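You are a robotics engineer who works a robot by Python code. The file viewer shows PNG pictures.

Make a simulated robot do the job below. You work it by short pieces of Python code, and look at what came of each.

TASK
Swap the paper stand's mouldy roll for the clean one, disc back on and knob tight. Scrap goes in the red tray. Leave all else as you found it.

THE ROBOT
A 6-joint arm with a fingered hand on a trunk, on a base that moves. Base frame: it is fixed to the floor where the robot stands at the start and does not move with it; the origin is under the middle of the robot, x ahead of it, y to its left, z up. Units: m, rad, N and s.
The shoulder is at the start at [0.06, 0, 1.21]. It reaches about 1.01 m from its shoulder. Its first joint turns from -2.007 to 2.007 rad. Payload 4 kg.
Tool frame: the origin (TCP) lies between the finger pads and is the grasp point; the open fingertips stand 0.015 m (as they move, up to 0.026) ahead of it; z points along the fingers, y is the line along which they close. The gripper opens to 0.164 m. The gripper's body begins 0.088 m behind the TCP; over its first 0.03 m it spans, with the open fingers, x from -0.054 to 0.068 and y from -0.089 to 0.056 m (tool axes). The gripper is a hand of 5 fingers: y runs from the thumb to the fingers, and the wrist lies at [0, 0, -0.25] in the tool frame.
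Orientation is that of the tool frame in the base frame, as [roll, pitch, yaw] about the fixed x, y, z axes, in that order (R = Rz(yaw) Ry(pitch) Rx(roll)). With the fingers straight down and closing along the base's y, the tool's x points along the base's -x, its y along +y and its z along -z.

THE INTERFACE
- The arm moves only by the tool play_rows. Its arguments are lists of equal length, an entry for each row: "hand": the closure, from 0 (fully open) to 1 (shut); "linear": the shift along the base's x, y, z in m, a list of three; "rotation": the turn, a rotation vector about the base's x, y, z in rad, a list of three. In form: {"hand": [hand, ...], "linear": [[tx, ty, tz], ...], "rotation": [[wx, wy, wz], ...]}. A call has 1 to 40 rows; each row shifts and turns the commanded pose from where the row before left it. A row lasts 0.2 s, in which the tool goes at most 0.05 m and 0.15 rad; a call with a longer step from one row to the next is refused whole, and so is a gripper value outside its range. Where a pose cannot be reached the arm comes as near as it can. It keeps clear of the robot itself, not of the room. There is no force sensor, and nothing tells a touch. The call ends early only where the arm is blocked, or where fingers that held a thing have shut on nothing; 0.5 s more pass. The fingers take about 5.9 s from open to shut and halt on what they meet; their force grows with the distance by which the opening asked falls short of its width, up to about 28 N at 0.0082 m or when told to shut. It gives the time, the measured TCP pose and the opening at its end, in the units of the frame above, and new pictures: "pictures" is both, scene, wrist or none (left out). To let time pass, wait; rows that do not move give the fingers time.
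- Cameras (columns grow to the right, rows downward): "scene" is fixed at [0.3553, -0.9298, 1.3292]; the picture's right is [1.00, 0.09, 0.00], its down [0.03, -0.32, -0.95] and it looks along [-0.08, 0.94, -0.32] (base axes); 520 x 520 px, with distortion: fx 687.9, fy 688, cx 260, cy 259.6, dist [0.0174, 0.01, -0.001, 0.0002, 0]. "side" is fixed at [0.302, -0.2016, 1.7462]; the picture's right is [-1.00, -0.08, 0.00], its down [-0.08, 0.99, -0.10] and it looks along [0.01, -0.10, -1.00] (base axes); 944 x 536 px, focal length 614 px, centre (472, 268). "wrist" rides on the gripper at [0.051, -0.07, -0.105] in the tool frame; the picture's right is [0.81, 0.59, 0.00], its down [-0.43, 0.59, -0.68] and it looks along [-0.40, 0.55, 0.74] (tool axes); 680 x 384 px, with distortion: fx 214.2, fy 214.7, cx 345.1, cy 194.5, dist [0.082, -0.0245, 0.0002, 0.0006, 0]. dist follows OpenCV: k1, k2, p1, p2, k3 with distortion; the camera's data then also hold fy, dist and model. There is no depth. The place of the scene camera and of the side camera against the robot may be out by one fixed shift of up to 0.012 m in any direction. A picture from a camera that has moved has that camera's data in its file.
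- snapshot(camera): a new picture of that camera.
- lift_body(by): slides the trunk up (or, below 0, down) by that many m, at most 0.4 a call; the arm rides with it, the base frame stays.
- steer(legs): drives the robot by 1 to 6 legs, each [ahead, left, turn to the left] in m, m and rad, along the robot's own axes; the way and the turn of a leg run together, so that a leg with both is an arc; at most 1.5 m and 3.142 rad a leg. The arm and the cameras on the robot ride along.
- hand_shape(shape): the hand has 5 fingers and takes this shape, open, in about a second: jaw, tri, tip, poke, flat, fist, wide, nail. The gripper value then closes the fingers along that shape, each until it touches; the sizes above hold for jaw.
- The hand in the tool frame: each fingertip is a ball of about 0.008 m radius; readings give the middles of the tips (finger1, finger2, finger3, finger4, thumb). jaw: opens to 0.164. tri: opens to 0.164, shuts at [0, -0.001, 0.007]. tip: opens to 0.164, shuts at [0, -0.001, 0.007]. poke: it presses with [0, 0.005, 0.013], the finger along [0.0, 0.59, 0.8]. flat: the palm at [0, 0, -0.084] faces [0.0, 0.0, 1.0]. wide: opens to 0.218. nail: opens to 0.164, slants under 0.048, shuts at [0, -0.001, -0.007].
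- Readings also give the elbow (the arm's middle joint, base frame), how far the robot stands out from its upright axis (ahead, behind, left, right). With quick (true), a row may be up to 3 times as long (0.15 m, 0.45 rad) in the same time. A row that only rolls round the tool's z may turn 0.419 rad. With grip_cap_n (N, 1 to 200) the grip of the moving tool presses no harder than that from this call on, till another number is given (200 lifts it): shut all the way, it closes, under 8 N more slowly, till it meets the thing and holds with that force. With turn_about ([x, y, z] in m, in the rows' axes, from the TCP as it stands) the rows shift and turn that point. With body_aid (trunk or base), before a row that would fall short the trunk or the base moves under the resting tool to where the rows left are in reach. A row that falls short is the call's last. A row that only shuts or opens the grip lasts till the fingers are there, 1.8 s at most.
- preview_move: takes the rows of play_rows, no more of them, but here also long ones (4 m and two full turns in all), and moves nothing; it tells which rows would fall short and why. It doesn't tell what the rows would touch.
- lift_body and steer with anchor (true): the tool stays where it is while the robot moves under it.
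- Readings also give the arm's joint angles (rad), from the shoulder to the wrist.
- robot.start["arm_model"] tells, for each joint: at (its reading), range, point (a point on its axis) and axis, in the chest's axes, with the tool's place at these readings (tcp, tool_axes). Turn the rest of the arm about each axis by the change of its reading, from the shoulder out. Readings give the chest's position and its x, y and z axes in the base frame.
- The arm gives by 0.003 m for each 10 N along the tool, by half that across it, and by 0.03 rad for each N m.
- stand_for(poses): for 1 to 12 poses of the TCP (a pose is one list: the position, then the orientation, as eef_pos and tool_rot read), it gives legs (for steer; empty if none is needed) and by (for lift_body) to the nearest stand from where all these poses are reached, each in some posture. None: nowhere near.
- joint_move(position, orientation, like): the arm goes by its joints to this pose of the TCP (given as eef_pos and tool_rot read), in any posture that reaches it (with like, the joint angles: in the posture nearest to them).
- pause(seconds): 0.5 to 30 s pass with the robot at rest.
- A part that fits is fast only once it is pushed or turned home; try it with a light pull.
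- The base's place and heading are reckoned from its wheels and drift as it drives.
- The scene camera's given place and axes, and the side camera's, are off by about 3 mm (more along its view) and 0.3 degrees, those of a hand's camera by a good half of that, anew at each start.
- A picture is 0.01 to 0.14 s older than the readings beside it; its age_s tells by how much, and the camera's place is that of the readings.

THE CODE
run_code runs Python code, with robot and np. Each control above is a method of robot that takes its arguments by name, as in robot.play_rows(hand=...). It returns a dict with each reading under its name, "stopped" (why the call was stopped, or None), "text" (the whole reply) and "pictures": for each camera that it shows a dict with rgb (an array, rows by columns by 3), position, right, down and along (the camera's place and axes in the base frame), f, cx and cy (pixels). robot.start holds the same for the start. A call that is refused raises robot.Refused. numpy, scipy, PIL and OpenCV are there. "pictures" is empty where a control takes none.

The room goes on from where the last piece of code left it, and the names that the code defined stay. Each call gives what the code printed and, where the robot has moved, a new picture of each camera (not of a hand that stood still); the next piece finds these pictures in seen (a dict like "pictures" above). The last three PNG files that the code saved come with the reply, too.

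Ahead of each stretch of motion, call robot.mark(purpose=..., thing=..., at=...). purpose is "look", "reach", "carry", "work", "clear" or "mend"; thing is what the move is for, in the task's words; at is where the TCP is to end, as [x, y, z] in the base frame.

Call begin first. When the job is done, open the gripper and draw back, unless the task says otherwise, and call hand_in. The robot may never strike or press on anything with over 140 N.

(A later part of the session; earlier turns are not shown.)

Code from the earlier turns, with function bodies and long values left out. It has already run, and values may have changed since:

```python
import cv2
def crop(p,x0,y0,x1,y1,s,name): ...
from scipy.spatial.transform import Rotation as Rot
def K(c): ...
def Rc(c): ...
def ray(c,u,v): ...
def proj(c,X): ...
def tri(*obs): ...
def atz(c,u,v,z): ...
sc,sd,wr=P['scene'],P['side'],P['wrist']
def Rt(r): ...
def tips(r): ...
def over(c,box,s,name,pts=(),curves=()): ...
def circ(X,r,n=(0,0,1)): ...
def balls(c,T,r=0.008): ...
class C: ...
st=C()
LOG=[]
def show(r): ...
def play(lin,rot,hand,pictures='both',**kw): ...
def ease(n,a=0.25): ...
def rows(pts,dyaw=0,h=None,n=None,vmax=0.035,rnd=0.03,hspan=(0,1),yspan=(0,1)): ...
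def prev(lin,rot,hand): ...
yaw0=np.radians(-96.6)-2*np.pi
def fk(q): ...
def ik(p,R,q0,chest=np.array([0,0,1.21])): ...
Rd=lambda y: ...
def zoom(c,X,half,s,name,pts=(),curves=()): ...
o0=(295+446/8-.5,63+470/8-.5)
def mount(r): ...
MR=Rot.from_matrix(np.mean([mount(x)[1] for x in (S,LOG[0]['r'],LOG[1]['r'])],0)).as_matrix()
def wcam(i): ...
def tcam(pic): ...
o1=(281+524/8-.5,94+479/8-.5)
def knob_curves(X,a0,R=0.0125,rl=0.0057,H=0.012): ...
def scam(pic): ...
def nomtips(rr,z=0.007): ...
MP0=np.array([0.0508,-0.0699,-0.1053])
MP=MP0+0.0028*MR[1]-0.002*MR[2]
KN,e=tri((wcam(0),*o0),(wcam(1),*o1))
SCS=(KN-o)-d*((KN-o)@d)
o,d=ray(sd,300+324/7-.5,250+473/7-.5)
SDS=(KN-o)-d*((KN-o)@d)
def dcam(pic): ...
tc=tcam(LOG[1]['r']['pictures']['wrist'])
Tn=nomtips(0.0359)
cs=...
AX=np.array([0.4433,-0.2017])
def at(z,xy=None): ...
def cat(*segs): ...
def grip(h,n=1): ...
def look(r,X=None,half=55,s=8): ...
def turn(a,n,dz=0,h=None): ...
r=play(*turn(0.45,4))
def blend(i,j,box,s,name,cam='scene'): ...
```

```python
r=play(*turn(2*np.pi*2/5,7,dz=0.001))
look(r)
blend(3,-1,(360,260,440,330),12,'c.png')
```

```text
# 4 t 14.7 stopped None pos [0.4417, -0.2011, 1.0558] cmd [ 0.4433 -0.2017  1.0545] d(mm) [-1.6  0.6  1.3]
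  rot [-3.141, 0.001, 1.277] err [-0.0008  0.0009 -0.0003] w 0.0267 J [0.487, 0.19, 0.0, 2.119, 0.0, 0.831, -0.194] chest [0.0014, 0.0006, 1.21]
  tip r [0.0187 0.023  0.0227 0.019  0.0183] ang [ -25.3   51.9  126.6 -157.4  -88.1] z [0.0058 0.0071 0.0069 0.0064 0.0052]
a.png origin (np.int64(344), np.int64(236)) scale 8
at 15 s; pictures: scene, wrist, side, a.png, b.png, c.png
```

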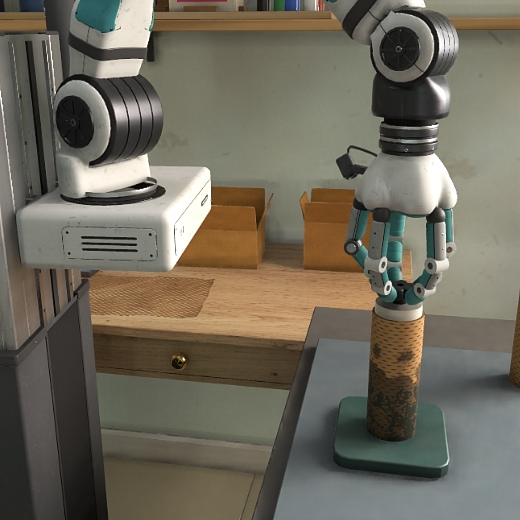

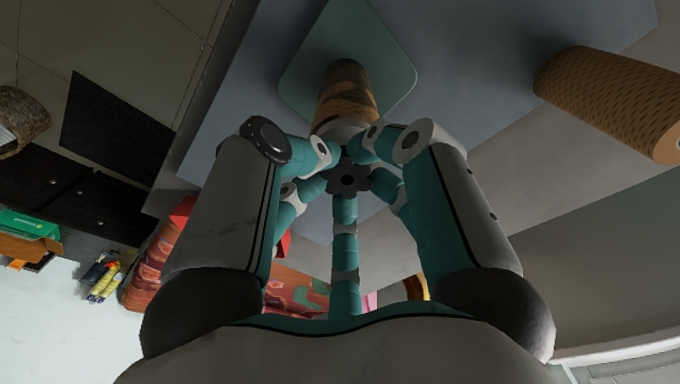

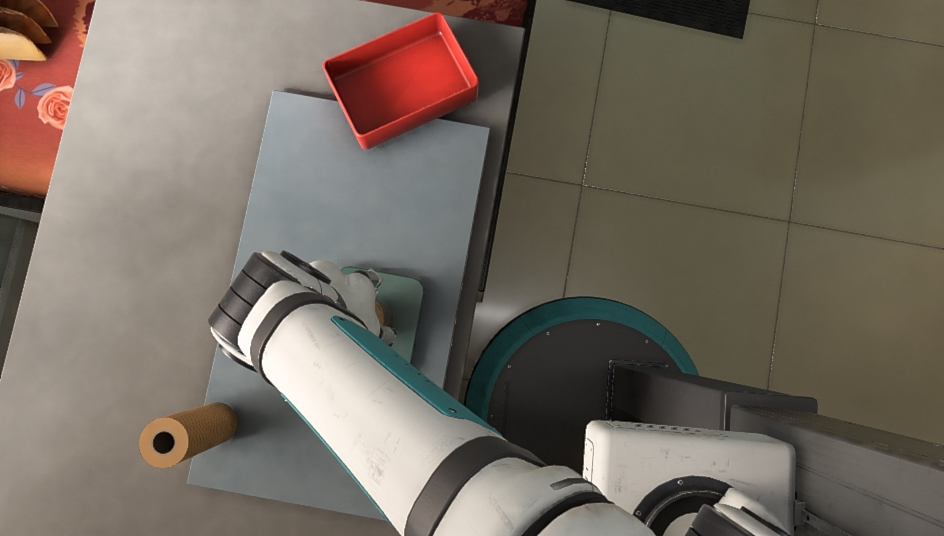

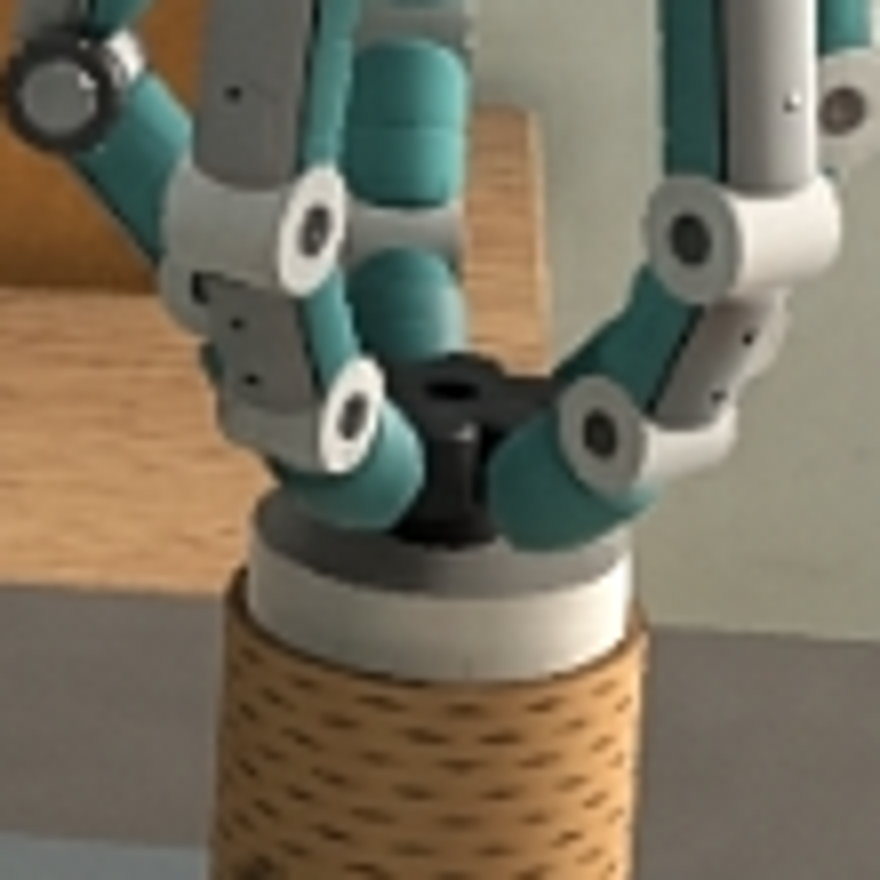

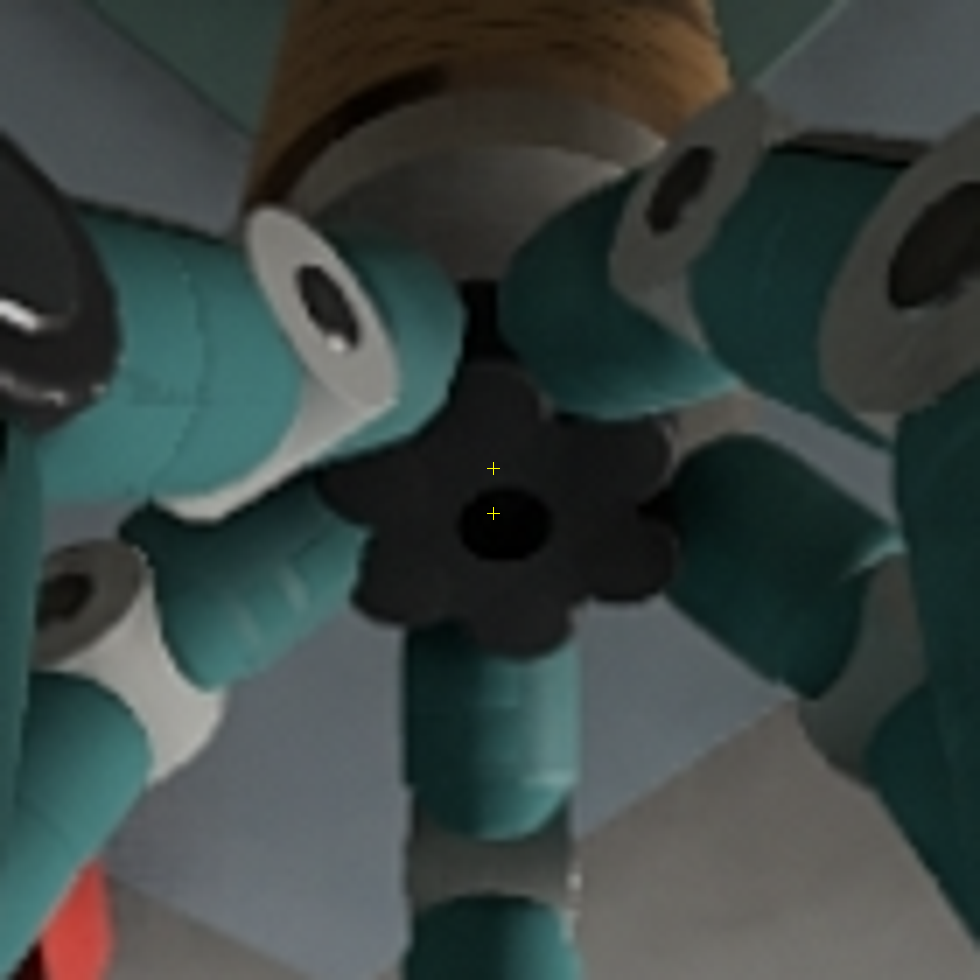

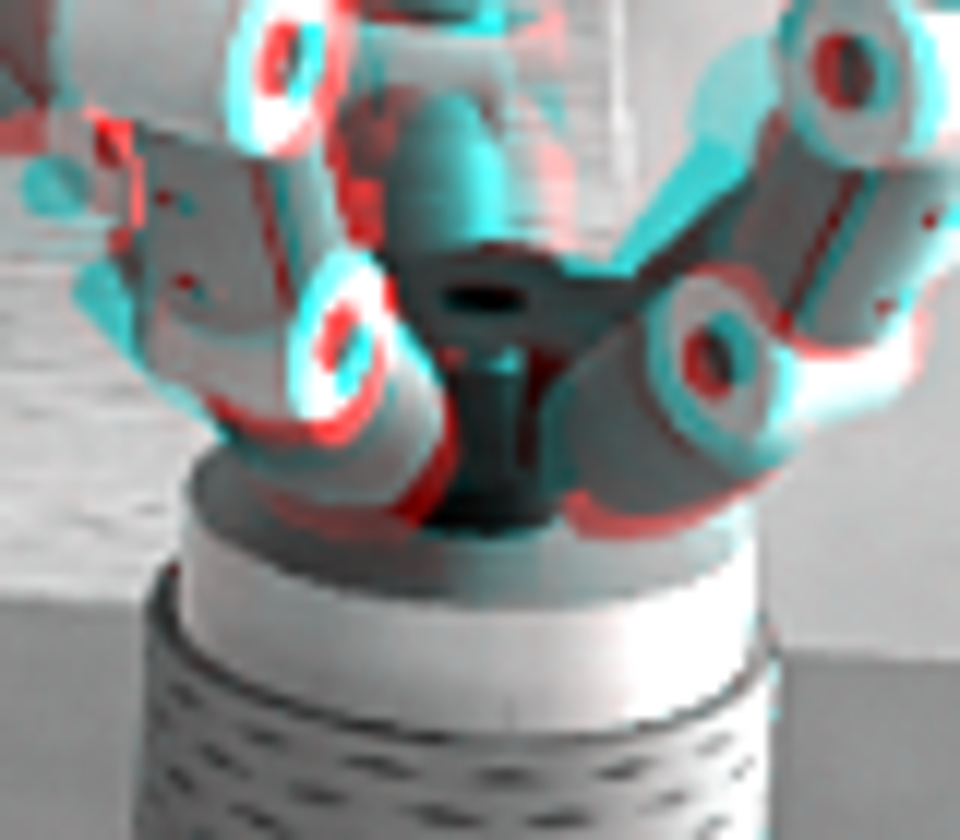

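```python
def hole_scene(r,v0=284.3,u0=399.9):
    g=r['pictures']['scene']['rgb'].astype(float).mean(2)
    G=cv2.resize(g[250:310,385:415],None,fx=10,fy=10,interpolation=cv2.INTER_CUBIC)
    yy,xx=np.mgrid[-28:29,-50:51]; e=np.hypot(xx/36,(yy-0.05*xx)/14); k=np.where(e<1,-1/np.sum(e<1),0)+np.where((e>1.15)&(e<1.9)&(abs(xx)<38),1/np.sum((e>1.15)&(e<1.9)&(abs(xx)<38)),0)
    F=cv2.filter2D(np.minimum(G,60),-1,k)
    cy,cx=int((v0+.5-250)*10),int((u0+.5-385)*10)
    sub=F[cy-18:cy+18,cx-15:cx+15];i,j=np.unravel_index(sub.argmax(),sub.shape)
    u,v=(cx-15+j+.5)/10+385-.5,(cy-18+i+.5)/10+250-.5
    o,d=ray(scam(r['pictures']['scene']),u,v);X=o+d*(AX[1]-o[1])/d[1]
    return round(u,2),round(v,2),X
r=play(*turn(np.radians(324)-0.45-2*np.pi*2/5,7,dz=0.001),grip_cap_n=12)
for i in range(len(LOG)): print(i,round((LOG[i]['yaw']-yaw0)/2/np.pi,2),hole_scene(LOG[i]['r']))
look(r)
```

```text
# 5 t 16.6 stopped None pos [0.4449, -0.2008, 1.0566] cmd [ 0.4433 -0.2017  1.0555] d(mm) [1.6 0.9 1.1]
  rot [-3.141, -0.002, -2.314] err [-0.0019  0.0009  0.0003] w 0.026 J [0.485, 0.192, 0.0, 2.112, -0.002, 0.836, -2.882] chest [0.0003, 0.0002, 1.2089]
  tip r [0.0201 0.0244 0.0225 0.0208 0.0195] ang [ -23.1   53.3  124.3 -162.1  -89.7] z [0.0064 0.007  0.0069 0.0066 0.0063]
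0 0.35 (np.float64(399.85), np.float64(284.75), array([ 0.4432, -0.2017,  1.0526]))
1 0.0 (np.float64(399.85), np.float64(284.85), array([ 0.4433, -0.2017,  1.0525]))
2 0.0 (np.float64(399.55), np.float64(284.75), array([ 0.4429, -0.2017,  1.0526]))
3 0.07 (np.float64(399.65), np.float64(284.75), array([ 0.443 , -0.2017,  1.0526]))
4 0.47 (np.float64(399.85), np.float64(284.35), array([ 0.4432, -0.2017,  1.0531]))
5 0.9 (np.float64(401.25), np.float64(282.55), array([ 0.4446, -0.2017,  1.0553]))
a.png origin (np.int64(344), np.int64(236)) scale 8
at 17 s; pictures: scene, wrist, side, a.png, b.png
```

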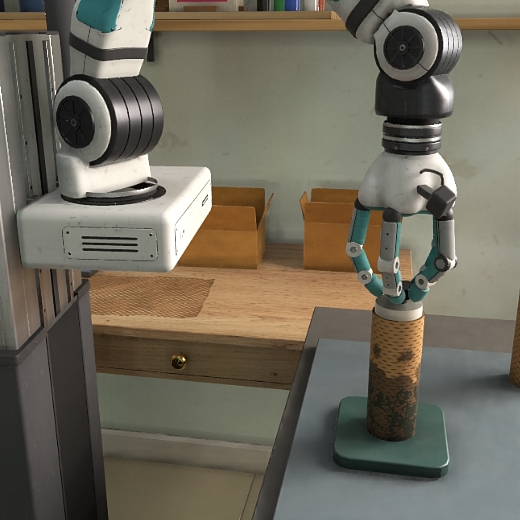

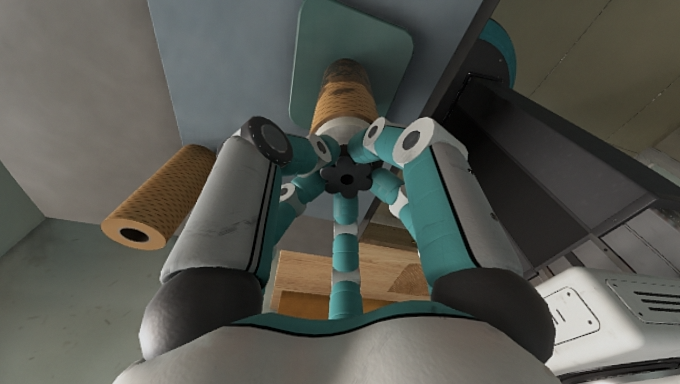

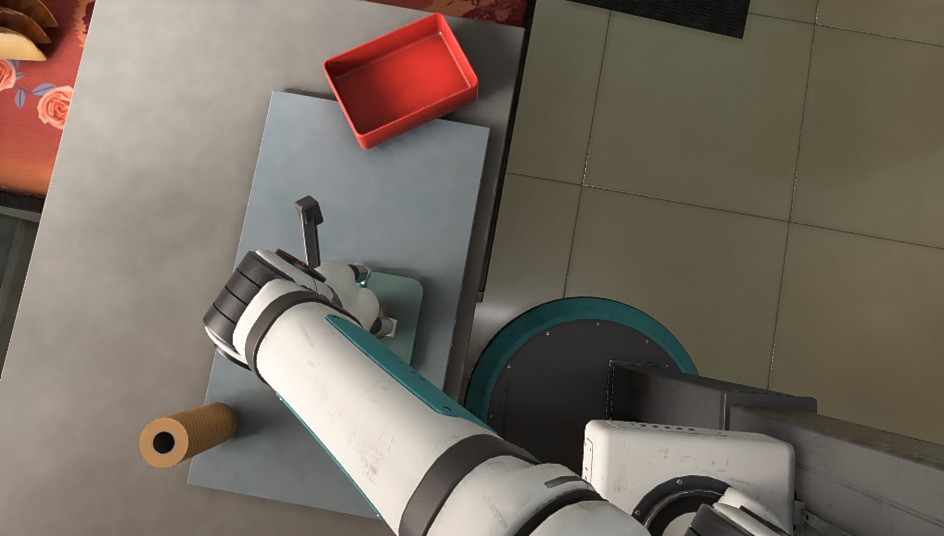

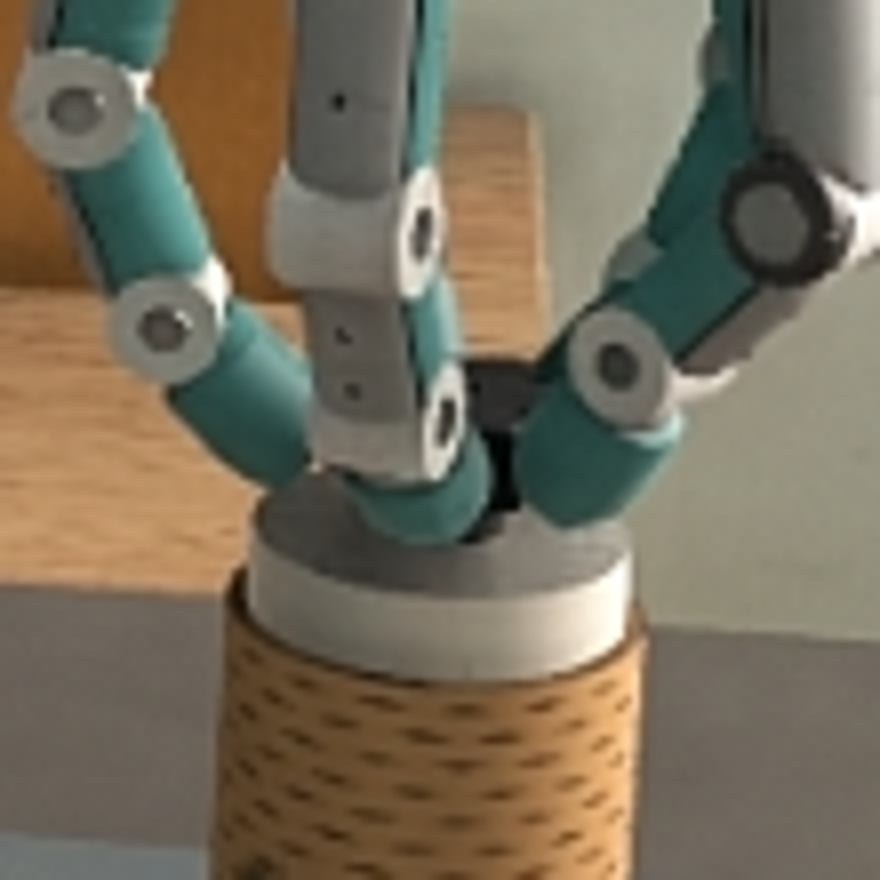

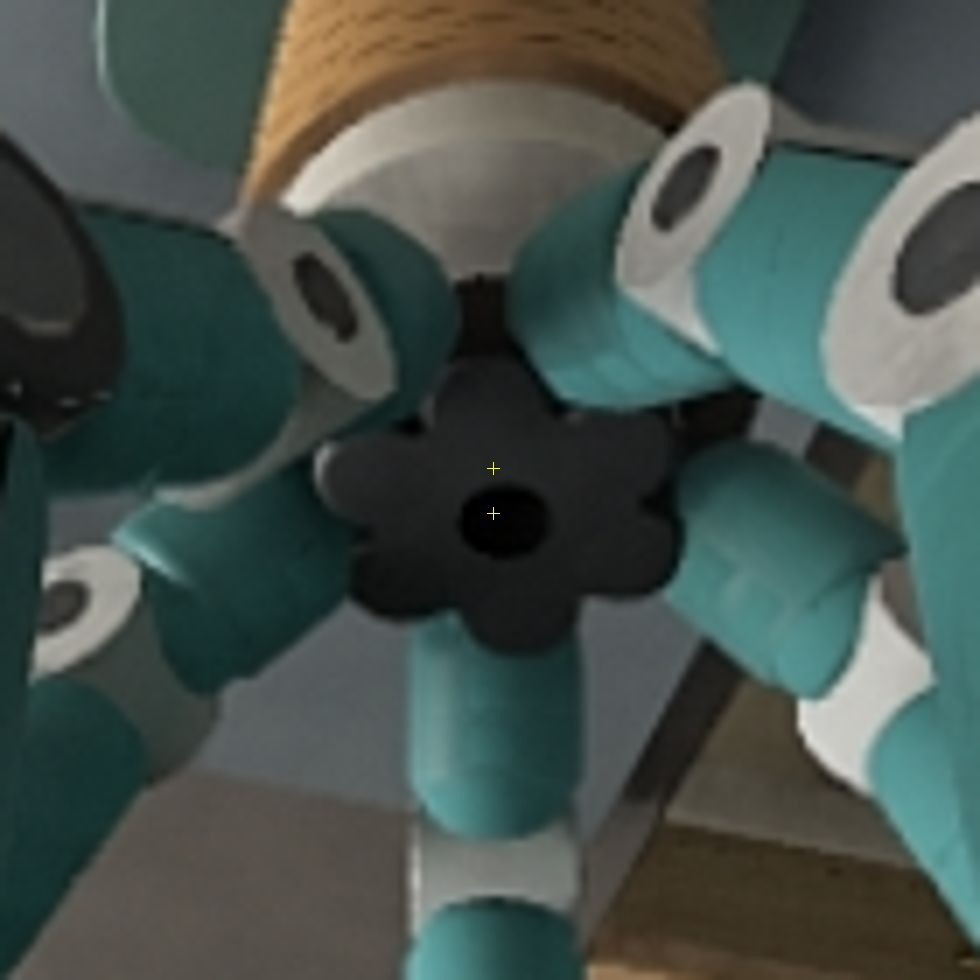

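```python
PITCH=0.00125
turns=0.9
def windback(deg,z,h=0.73):
    n=int(np.ceil(abs(np.radians(deg))/0.41))
    return play(*cat(grip(h),turn(np.radians(deg),n,dz=z-st.p[2],h=h)))
r=windback(-300,1.0535+turns*PITCH)
print(hole_scene(r,v0=283.8))
zoom(scam(r['pictures']['scene']),np.array(at(1.045)),55,8,'c.png')
r=play(*cat(grip(0.92,2),turn(np.radians(288),13,dz=0.003,h=0.92)));turns+=0.8
print(hole_scene(r,v0=282.5))
look(r)
```

```text
# 6 t 20.9 stopped None pos [0.4416, -0.2014, 1.0555] cmd [ 0.4433 -0.2017  1.0546] d(mm) [-1.7  0.3  0.9]
  rot [3.14, 0.001, -1.271] err [ 0.0005  0.0018 -0.0039] w 0.0451 J [0.485, 0.192, 0.0, 2.117, 0.0, 0.833, 2.358] chest [-0.0, 0.0004, 1.2089]
  tip r [0.0301 0.0296 0.0311 0.0306 0.0297] ang [ -17.6   54.2  126.  -160.6  -90.2] z [0.0068 0.0071 0.006  0.0065 0.0061]
(np.float64(399.85), np.float64(283.85), array([ 0.4432, -0.2017,  1.0537]))
c.png origin (np.int64(344), np.int64(236)) scale 8
# 7 t 25.2 stopped None pos [0.4433, -0.2004, 1.0563] cmd [ 0.4433 -0.2017  1.0576] d(mm) [ 0.   1.3 -1.3]
  rot [3.137, -0.006, -2.522] err [0.0003 0.0076 0.0017] w 0.026 J [0.483, 0.195, 0.0, 2.11, -0.003, 0.841, -2.672] chest [0.0002, 0.0003, 1.2089]
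  tip r [0.0213 0.0232 0.023  0.0218 0.0195] ang [ -17.8   55.   128.8 -160.4  -87.1] z [0.0072 0.008  0.0067 0.0067 0.0054]
(np.float64(399.85), np.float64(283.05), array([ 0.4431, -0.2017,  1.0546]))
a.png origin (np.int64(344), np.int64(236)) scale 8
at 25 s; pictures: scene, wrist, side, c.png, a.png, b.png
```

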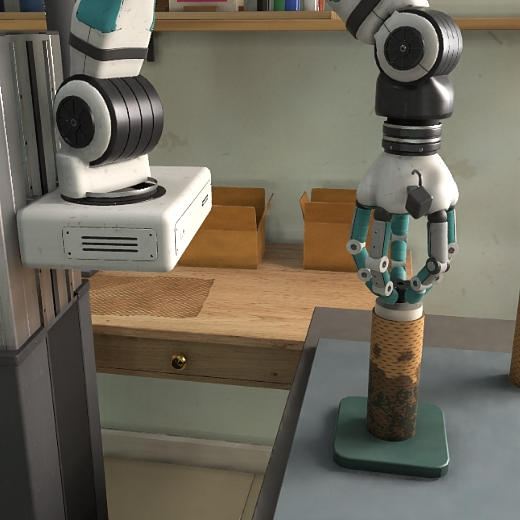

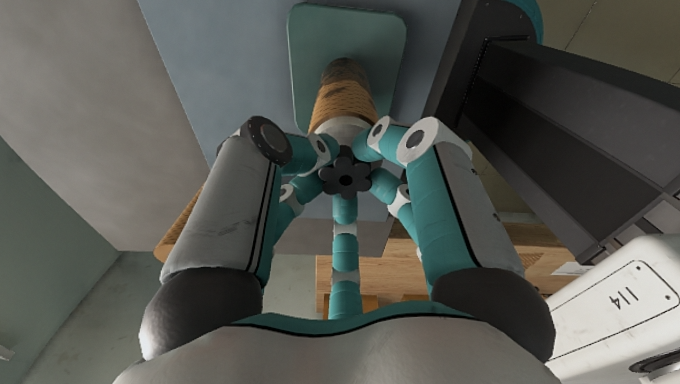

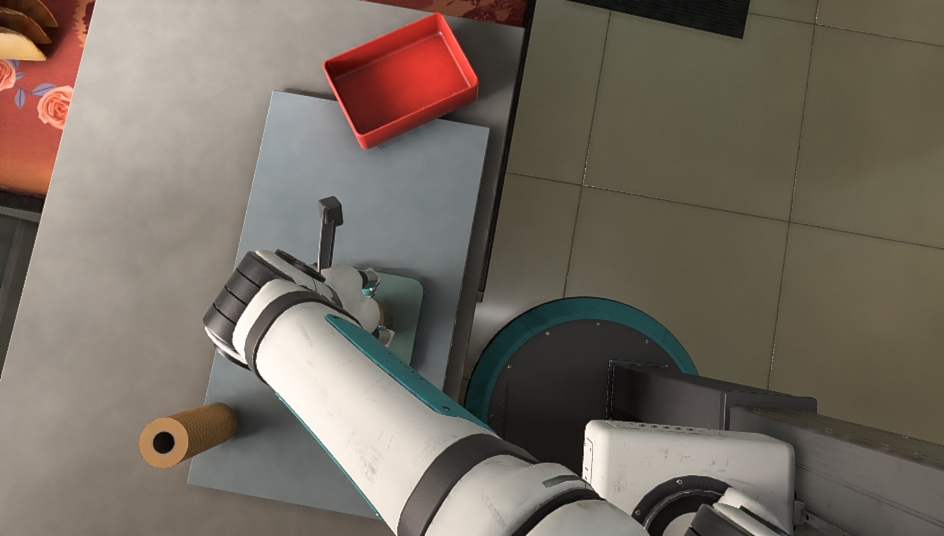

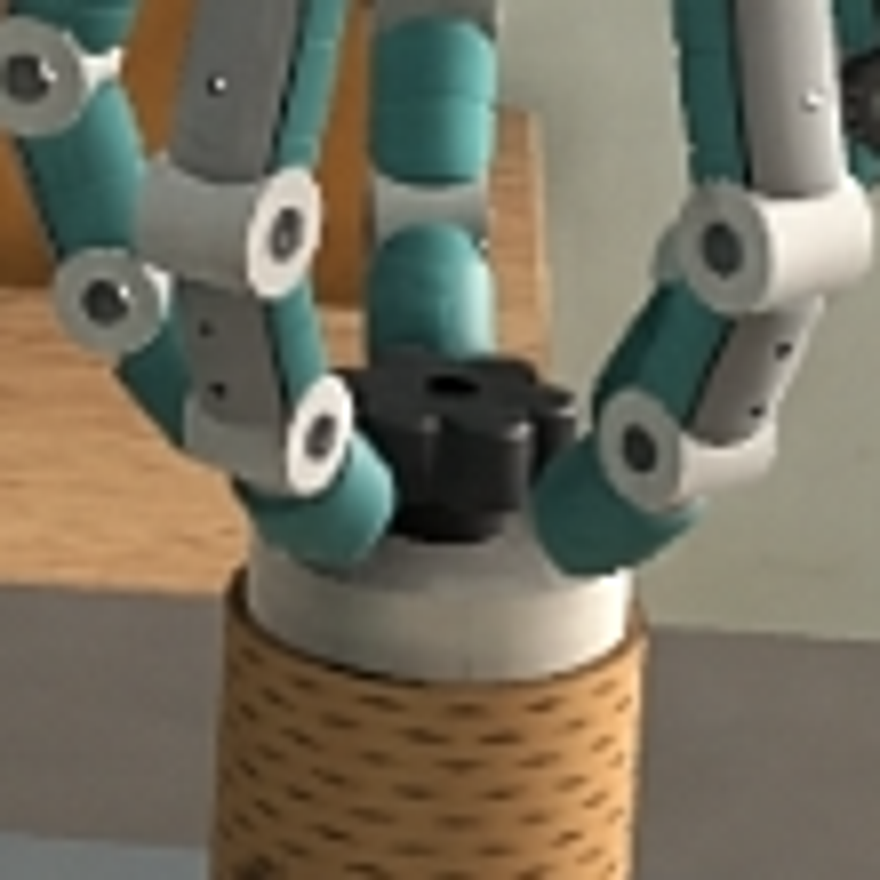

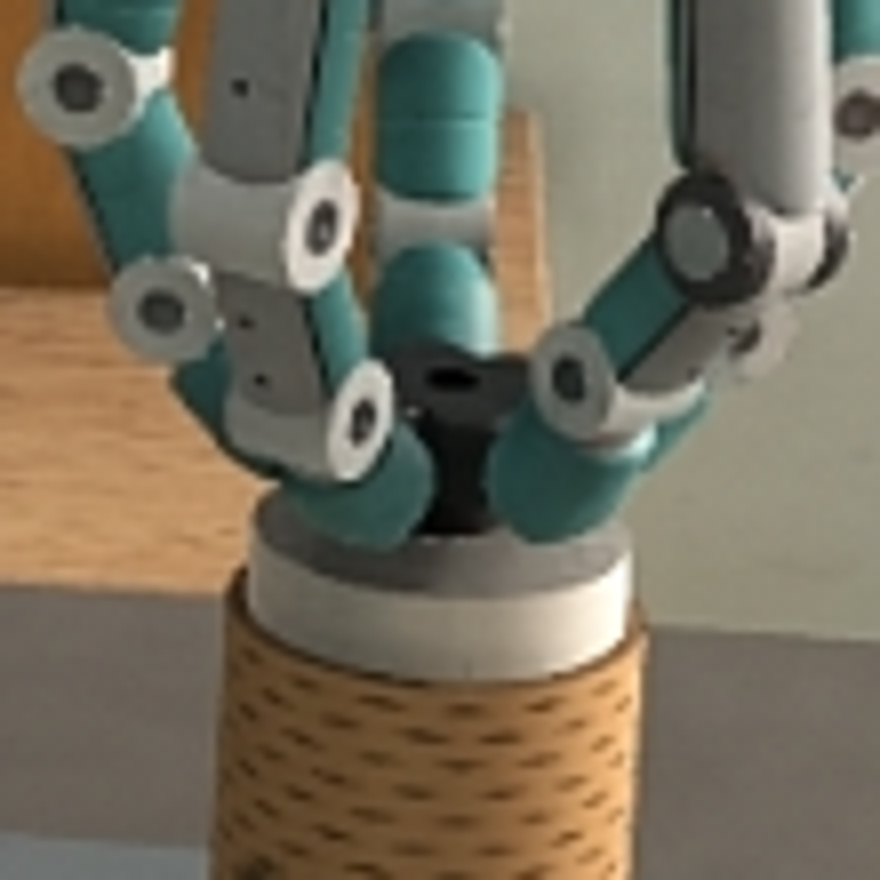

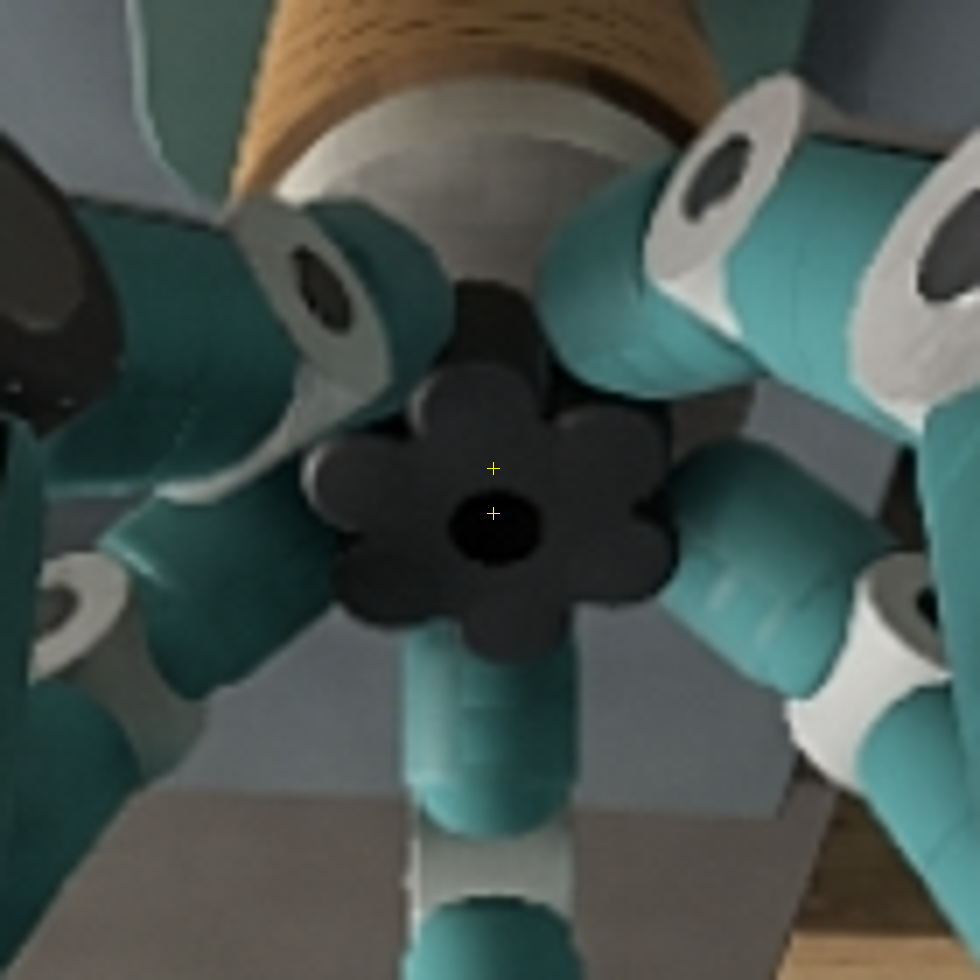

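```python
def vz(z): return float(proj(scam(sc),at(z))[1])
def unscrew_stroke():
    global turns,r
    r=windback(-300,1.0535+turns*PITCH)
    d=np.array(r['eef_pos'])-st.p
    if r['stopped'] or np.abs(d).max()>0.003 or d[2]<-0.0008: return 'check'
    r=play(*cat(grip(0.92,2),turn(np.radians(300),13,dz=0.003,h=0.92)));turns+=300/360
    ze=1.0526+turns*0.00122
    hz=hole_scene(r,v0=vz(ze+0.001))[2][2];print('turns',round(turns,2),'knob z',round(hz,4),'on thread',round(ze,4))
    return 'free' if abs(hz-ze)>0.0008 or r['stopped'] else None
for k in range(2):
    q=unscrew_stroke()
    if q: break
print(q);look(r)
```

```text
# 8 t 29.6 stopped None pos [0.4424, -0.1997, 1.0535] cmd [ 0.4433 -0.2017  1.0556] d(mm) [-0.9  2.  -2.1]
  rot [3.14, 0.002, -1.484] err [ 0.0018  0.0018 -0.0074] w 0.0443 J [0.485, 0.195, 0.0, 2.115, 0.002, 0.834, 2.571] chest [-0.0, 0.0004, 1.2089]
  tip r [0.0311 0.0298 0.0299 0.0304 0.0298] ang [ -19.1   53.9  126.6 -162.4  -90. ] z [0.0076 0.0074 0.0067 0.0059 0.0065]
check
a.png origin (np.int64(344), np.int64(236)) scale 8
at 30 s; pictures: scene, wrist, side, a.png, b.png
```

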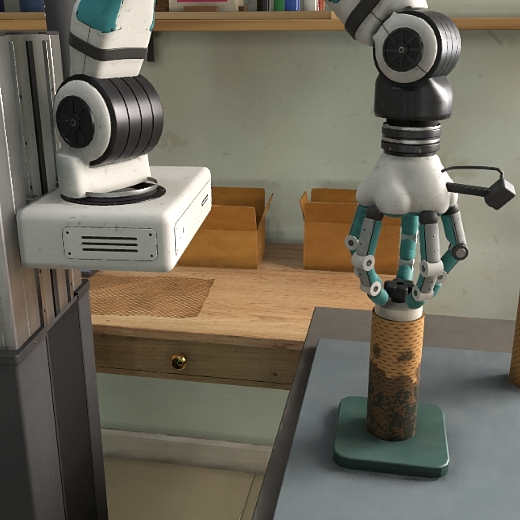

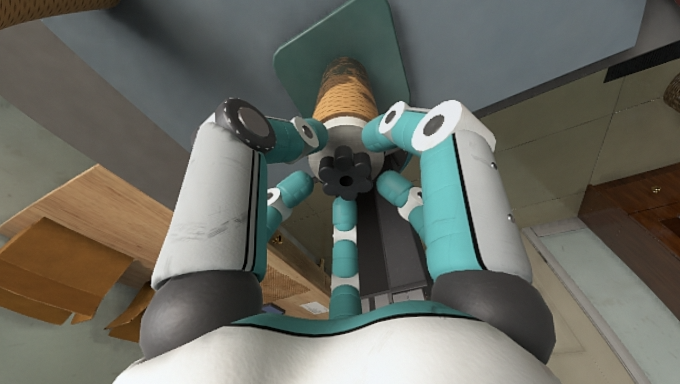

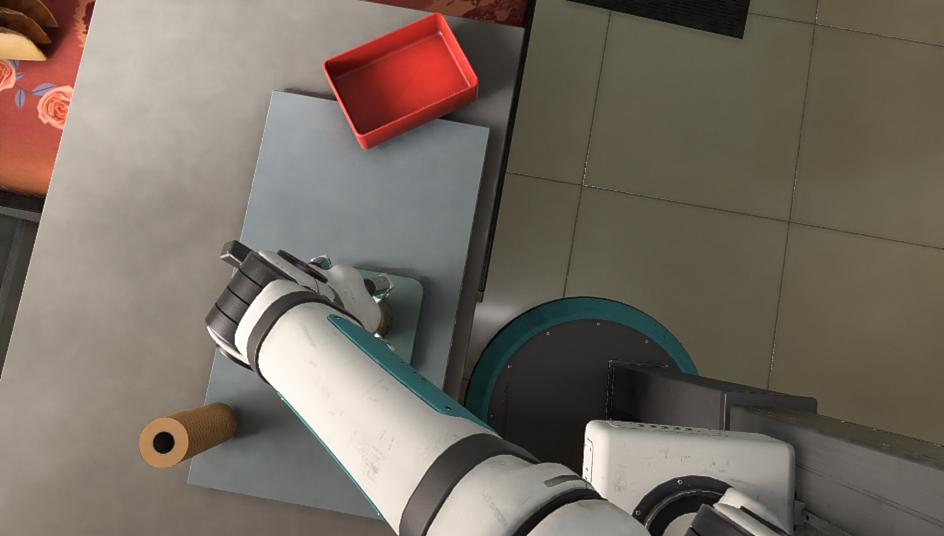

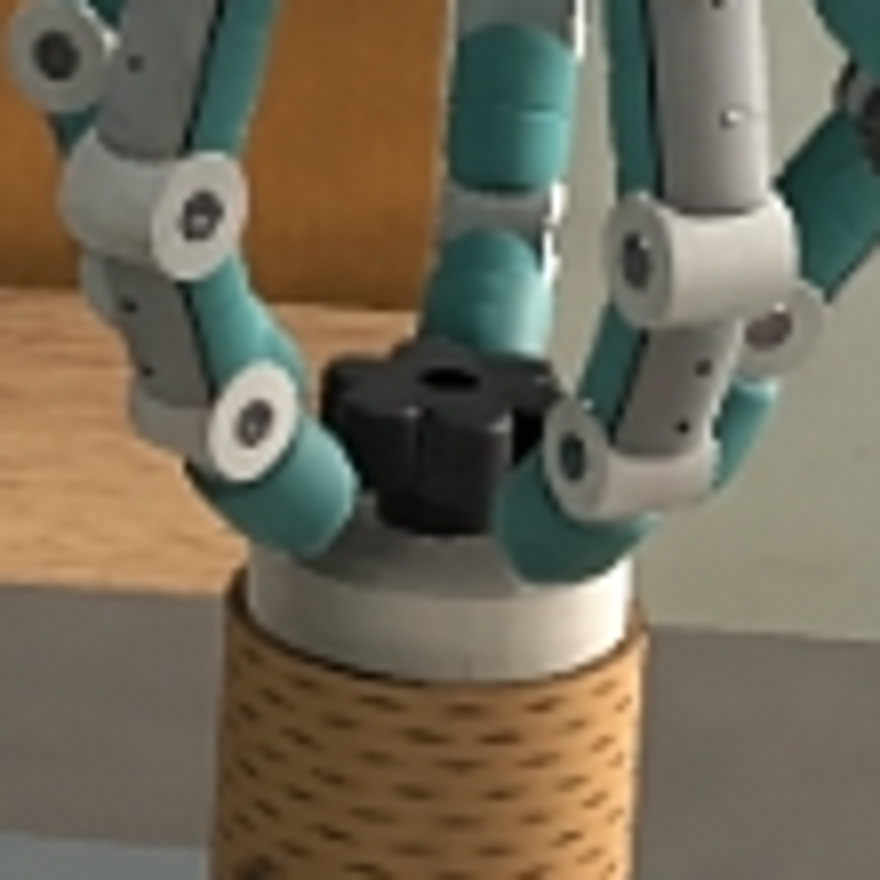

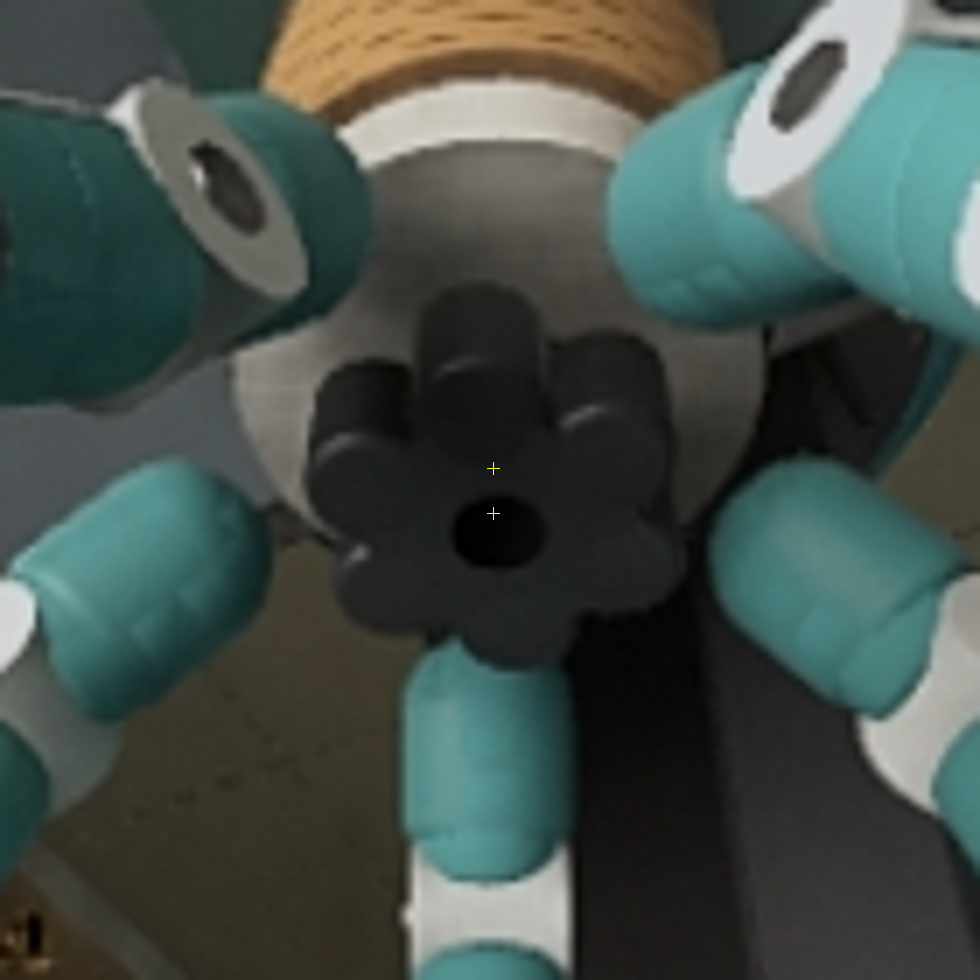

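```python
def ests(r):
    p1=np.array(r['eef_pos']);R1=Rt(r)
    t,R2,_=fk(r['joint angles']);p2=t+np.array([0.0006,0.0,1.2093])
    w=r['pictures']['wrist'];R3=Rc(w).T@MR;p3=w['position']-R3@MP0
    return (p1,p2,p3),(R1,R2,R3)
for i,L in enumerate(LOG):
    ps,Rs=ests(L['r'])
    print(i,[np.round((p-L['p'])*1e3,1) for p in ps],[np.round((Rot.from_matrix(R)*L['R'].inv()).as_rotvec()*1e3,1) for R in Rs])
tc=tcam(r['pictures']['wrist'])
for z in (-0.002,-0.001,0,0.001): print(z,atz(tc,275+499/7-.5,105+532/7-.5,z))
```

```text
0 [array([-0.7,  1.4,  0.8]), array([-0.9,  2.1,  1.9]), array([-0.7,  0.7,  1.5])] [array([-0.5,  2. , -0.6]), array([-2. ,  1. ,  0.4]), array([-1.5,  1.9, -1.4])]
1 [array([-0.4,  0.3,  0.4]), array([-1.7,  1.2,  1.6]), array([-1.8, -0.1,  0. ])] [array([ 4.2,  1.1, -0. ]), array([2.5, 0.9, 2. ]), array([4. , 1.5, 0.1])]
2 [array([-0.2,  1.5,  1.1]), array([-1.6,  2. ,  1.5]), array([-0.2,  0.3,  0.1])] [array([ 1.9,  7.4, -0. ]), array([4.1, 5.7, 0.5]), array([2.6, 3.9, 1.4])]
3 [array([-0.2,  1.8,  1.2]), array([-1.4,  1.4,  2.1]), array([-1. ,  2.4,  2. ])] [array([-3.4,  6.8,  1. ]), array([-4.2,  4.4, -2.4]), array([-3.3,  4.9, -2.1])]
4 [array([-1.6,  0.6,  1.3]), array([-2.2,  0.9,  1.2]), array([-1.1,  0.2,  1.6])] [array([-0.8,  0.9, -0.3]), array([-1.4, -1.6,  0.6]), array([-0.8, -0.1, -0.5])]
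5 [array([1.6, 0.9, 1.1]), array([-0.4,  0.5,  1.6]), array([-0.2, -0.4,  1. ])] [array([-1.9,  0.9,  0.3]), array([-2.7, -0.9,  0.3]), array([-3.9,  0.2,  0.6])]
6 [array([-1.7,  0.3,  0.9]), array([-1.8,  1.6,  0.9]), array([-0.9,  1. , -0.1])] [array([ 0.5,  1.8, -3.9]), array([-0.5,  0.2, -5. ]), array([ 0.9,  0.2, -3.1])]
7 [array([ 0. ,  1.3, -1.3]), array([-0.7,  1.5, -1.2]), array([ 0.1, -0.5, -2.7])] [array([0.3, 7.6, 1.7]), array([-0.6,  4.8,  2.4]), array([-1.8,  6.3,  3.8])]
8 [array([-0.9,  2. , -2.1]), array([-1.4,  1.8, -0.8]), array([-0.2,  1.2, -0.4])] [array([ 1.8,  1.8, -7.4]), array([ 1.7,  1.3, -9.9]), array([  2.2,   2.9, -10.4])]
-0.002 [ 0.0001  0.0007 -0.002 ]
-0.001 [-0.0004  0.0014 -0.001 ]
0 [-0.0008  0.002  -0.    ]
0.001 [-0.0013  0.0027  0.001 ]
at 30 s; pictures: none, as the robot has not moved
```

```python
BIAS=np.mean([np.mean(ests(LOG[i]['r'])[0],0)-LOG[i]['p'] for i in range(7)],0);print(BIAS)
def est(r):
    ps,Rs=ests(r); return np.mean(ps,0)-BIAS, Rot.from_matrix(np.array(Rs)).mean()
def sync(r,g=1.0,gr=None):
    p,R=est(r); gr=g if gr is None else gr
    st.p=st.p+np.array(g)*(p-st.p); e=(R*st.R.inv()).as_rotvec()*gr; st.R=Rot.from_rotvec(e)*st.R; st.yaw+=e[2]
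    LOG[-1].update(p=st.p.copy(),R=st.R,yaw=st.yaw)
def tilt():
    z=st.R.apply([0,0,1]); return np.cross(z,[0,0,-1.])
sync(r,[0.5,0.5,1],0.7);print(st.p,tilt())
def stroke_up():
    global turns,r
    l=np.array([np.array(at(1.0535+turns*PITCH))-st.p])
    r=play(*cat((l,np.zeros((1,3)),np.array([0.76])),grip(0.92,2),turn(yaw0+np.radians(312)-st.yaw,13,dz=0.0028,h=0.92)));turns+=300/360
    sync(r,[0.5,0.5,1],0.5)
    ze=1.0526+turns*0.00122
    hz=hole_scene(r,v0=vz(ze+0.001))[2][2];print('turns',round(turns,2),'knob z',round(hz,4),'on thread',round(ze,4))
    return 'free' if abs(hz-ze)>0.0008 or r['stopped'] else None
q=stroke_up()
print(q);look(r)
```

```text
[-0.0009  0.001   0.0011]
[ 0.4433 -0.2014  1.0534] [-0.0013 -0.0014 -0.    ]
# 9 t 34.0 stopped None pos [0.4424, -0.2009, 1.057] cmd [ 0.4433 -0.2017  1.0584] d(mm) [-0.9  0.8 -1.4]
  rot [3.136, -0.003, -2.517] err [0.0009 0.0061 0.0067] w 0.0272 J [0.487, 0.19, 0.0, 2.11, 0.0, 0.845, -2.683] chest [0.0004, 0.0002, 1.2089]
  tip r [0.0208 0.0227 0.0239 0.0209 0.0196] ang [ -17.3   51.3  125.8 -161.9  -89.7] z [0.0063 0.0072 0.0067 0.0061 0.0058]
turns 2.53 knob z 1.0557 on thread 1.0557
None
a.png origin (np.int64(344), np.int64(236)) scale 8
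at 34 s; pictures: scene, wrist, side, a.png, b.png
```

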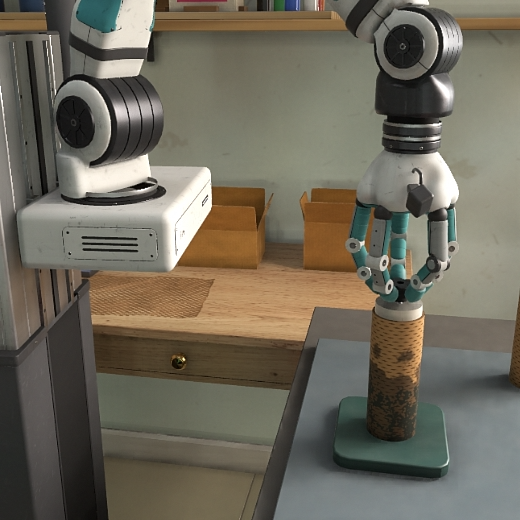

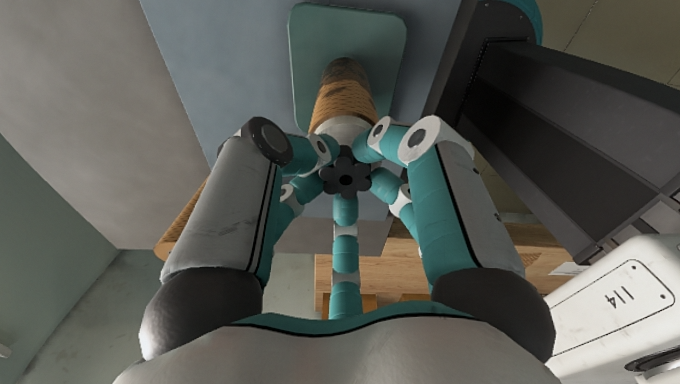

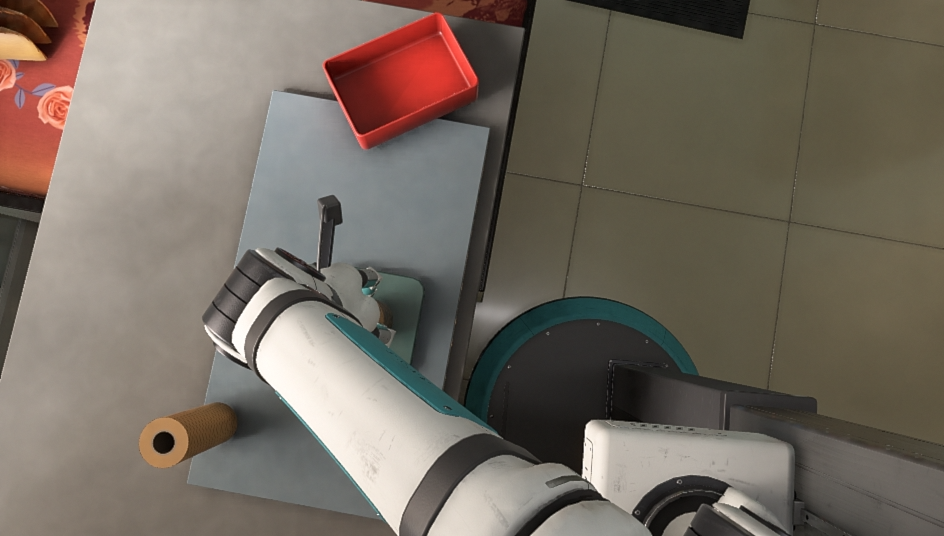

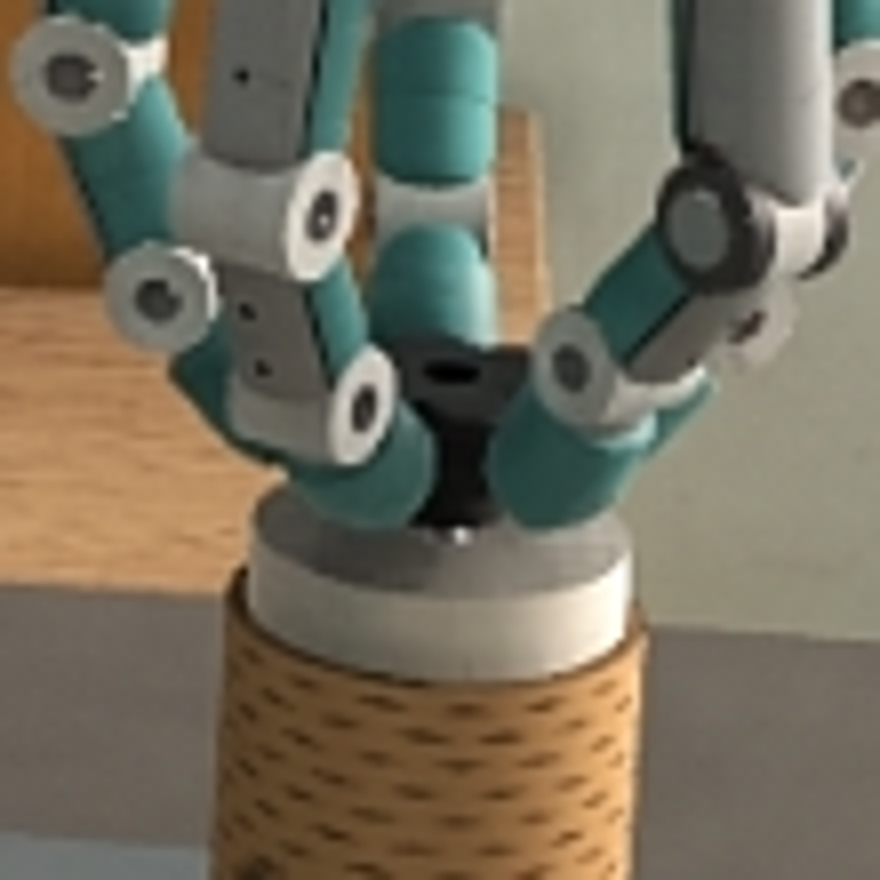

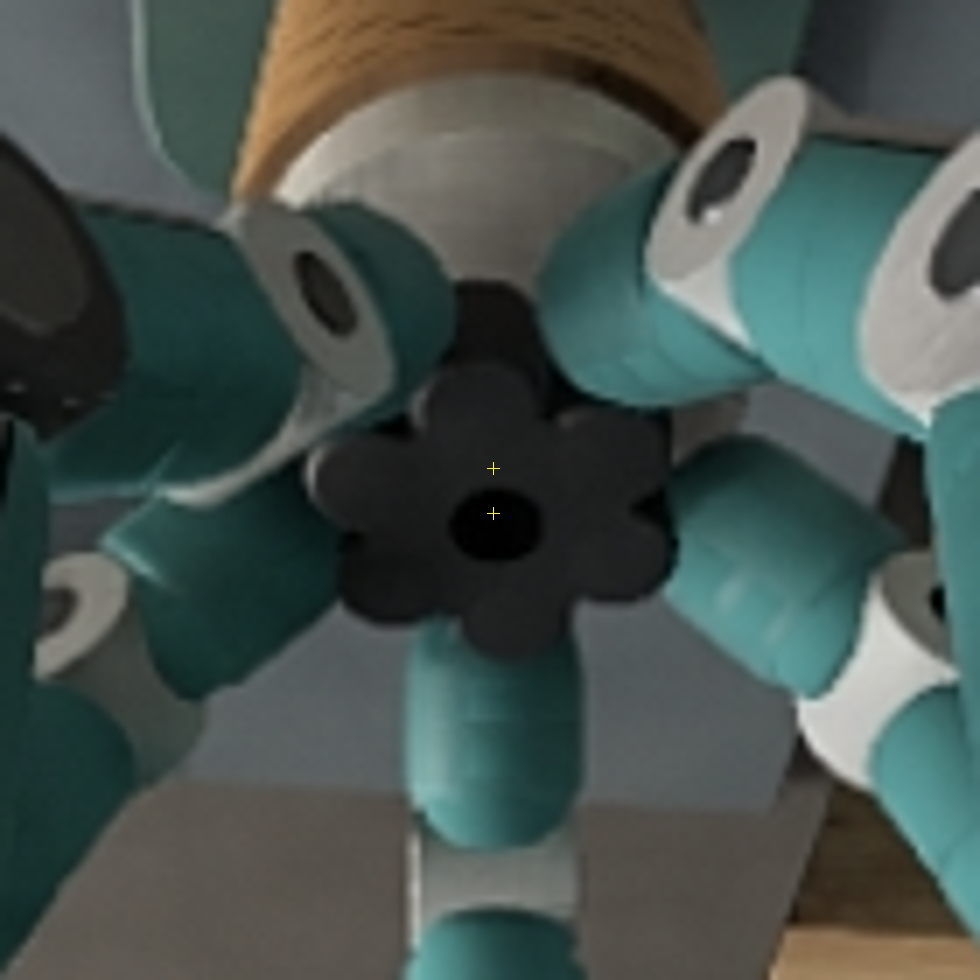

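```python
def windto(yaw,z,h=0.73):
    a=yaw-st.yaw;n=int(np.ceil(abs(a)/0.41))
    lin,rot,hh=turn(a,n,h=h); lin[:]=(np.array(at(z))-st.p)/n
    t=tilt()
    g=grip(h)
    segs=[g,(lin,rot,hh)]
    if np.linalg.norm(t)>0.004: segs.append((np.zeros((1,3)),np.array([t]),np.array([h])))
    r=play(*cat(*segs)); sync(r,0.5); return r
for k in range(4):
    r=windto(yaw0+np.radians(12),1.0535+turns*PITCH)
    if r['stopped']: break
    q=stroke_up()
    if q: break
print(q);look(r)
```

```text
# 10 t 38.5 stopped None pos [0.4422, -0.2023, 1.0607] cmd [ 0.4433 -0.2017  1.0567] d(mm) [-1.1 -0.6  4. ]
  rot [3.139, -0.004, -1.481] err [-0.0035 -0.0001 -0.0045] w 0.0445 J [0.485, 0.183, 0.0, 2.112, -0.005, 0.845, 2.571] chest [-0.0, 0.0005, 1.2089]
  tip r [0.0302 0.0312 0.0292 0.0291 0.0299] ang [ -17.7   54.9  125.4 -161.8  -88.9] z [0.0064 0.0079 0.0061 0.0052 0.0075]
# 11 t 43.0 stopped None pos [0.4429, -0.2004, 1.0584] cmd [ 0.4433 -0.2017  1.0595] d(mm) [-0.4  1.3 -1.1]
  rot [3.14, 0.001, -2.52] err [ 0.0019 -0.0031  0.0037] w 0.0313 J [0.487, 0.187, 0.0, 2.114, 0.005, 0.841, -2.684] chest [0.0002, 0.0002, 1.2089]
  tip r [0.0227 0.0236 0.0221 0.0219 0.0203] ang [ -17.7   52.7  127.6 -160.5  -90.8] z [0.0062 0.0061 0.0057 0.0048 0.0052]
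turns 3.37 knob z 1.0568 on thread 1.0567
# 12 t 47.1 stopped None pos [0.4424, -0.1999, 1.0627] cmd [ 0.4433 -0.2017  1.0577] d(mm) [-0.9  1.8  5. ]
  rot [3.139, 0.005, -1.48] err [ 0.0053  0.0017 -0.0034] w 0.0439 J [0.487, 0.183, 0.0, 2.107, 0.003, 0.859, 2.562] chest [-0.0, 0.0004, 1.2089]
  tip r [0.0297 0.0298 0.0299 0.0288 0.0302] ang [ -17.6   53.9  126.6 -163.1  -90.9] z [0.0067 0.006  0.006  0.0061 0.0069]
# 13 t 51.6 stopped None pos [0.4426, -0.2004, 1.0631] cmd [ 0.4433 -0.2017  1.0605] d(mm) [-0.7  1.3  2.6]
  rot [3.142, -0.002, -2.518] err [-0.0046  0.0018  0.0057] w 0.0293 J [0.487, 0.18, 0.0, 2.108, 0.0, 0.855, -2.681] chest [0.0003, 0.0004, 1.2089]
  tip r [0.0219 0.0247 0.0226 0.02   0.0185] ang [ -18.1   52.2  128.7 -159.5  -90. ] z [0.0051 0.0053 0.0049 0.0061 0.0052]
turns 4.2 knob z 1.0607 on thread 1.0577
free
a.png origin (np.int64(344), np.int64(236)) scale 8
at 52 s; pictures: scene, wrist, side, a.png, b.png
```

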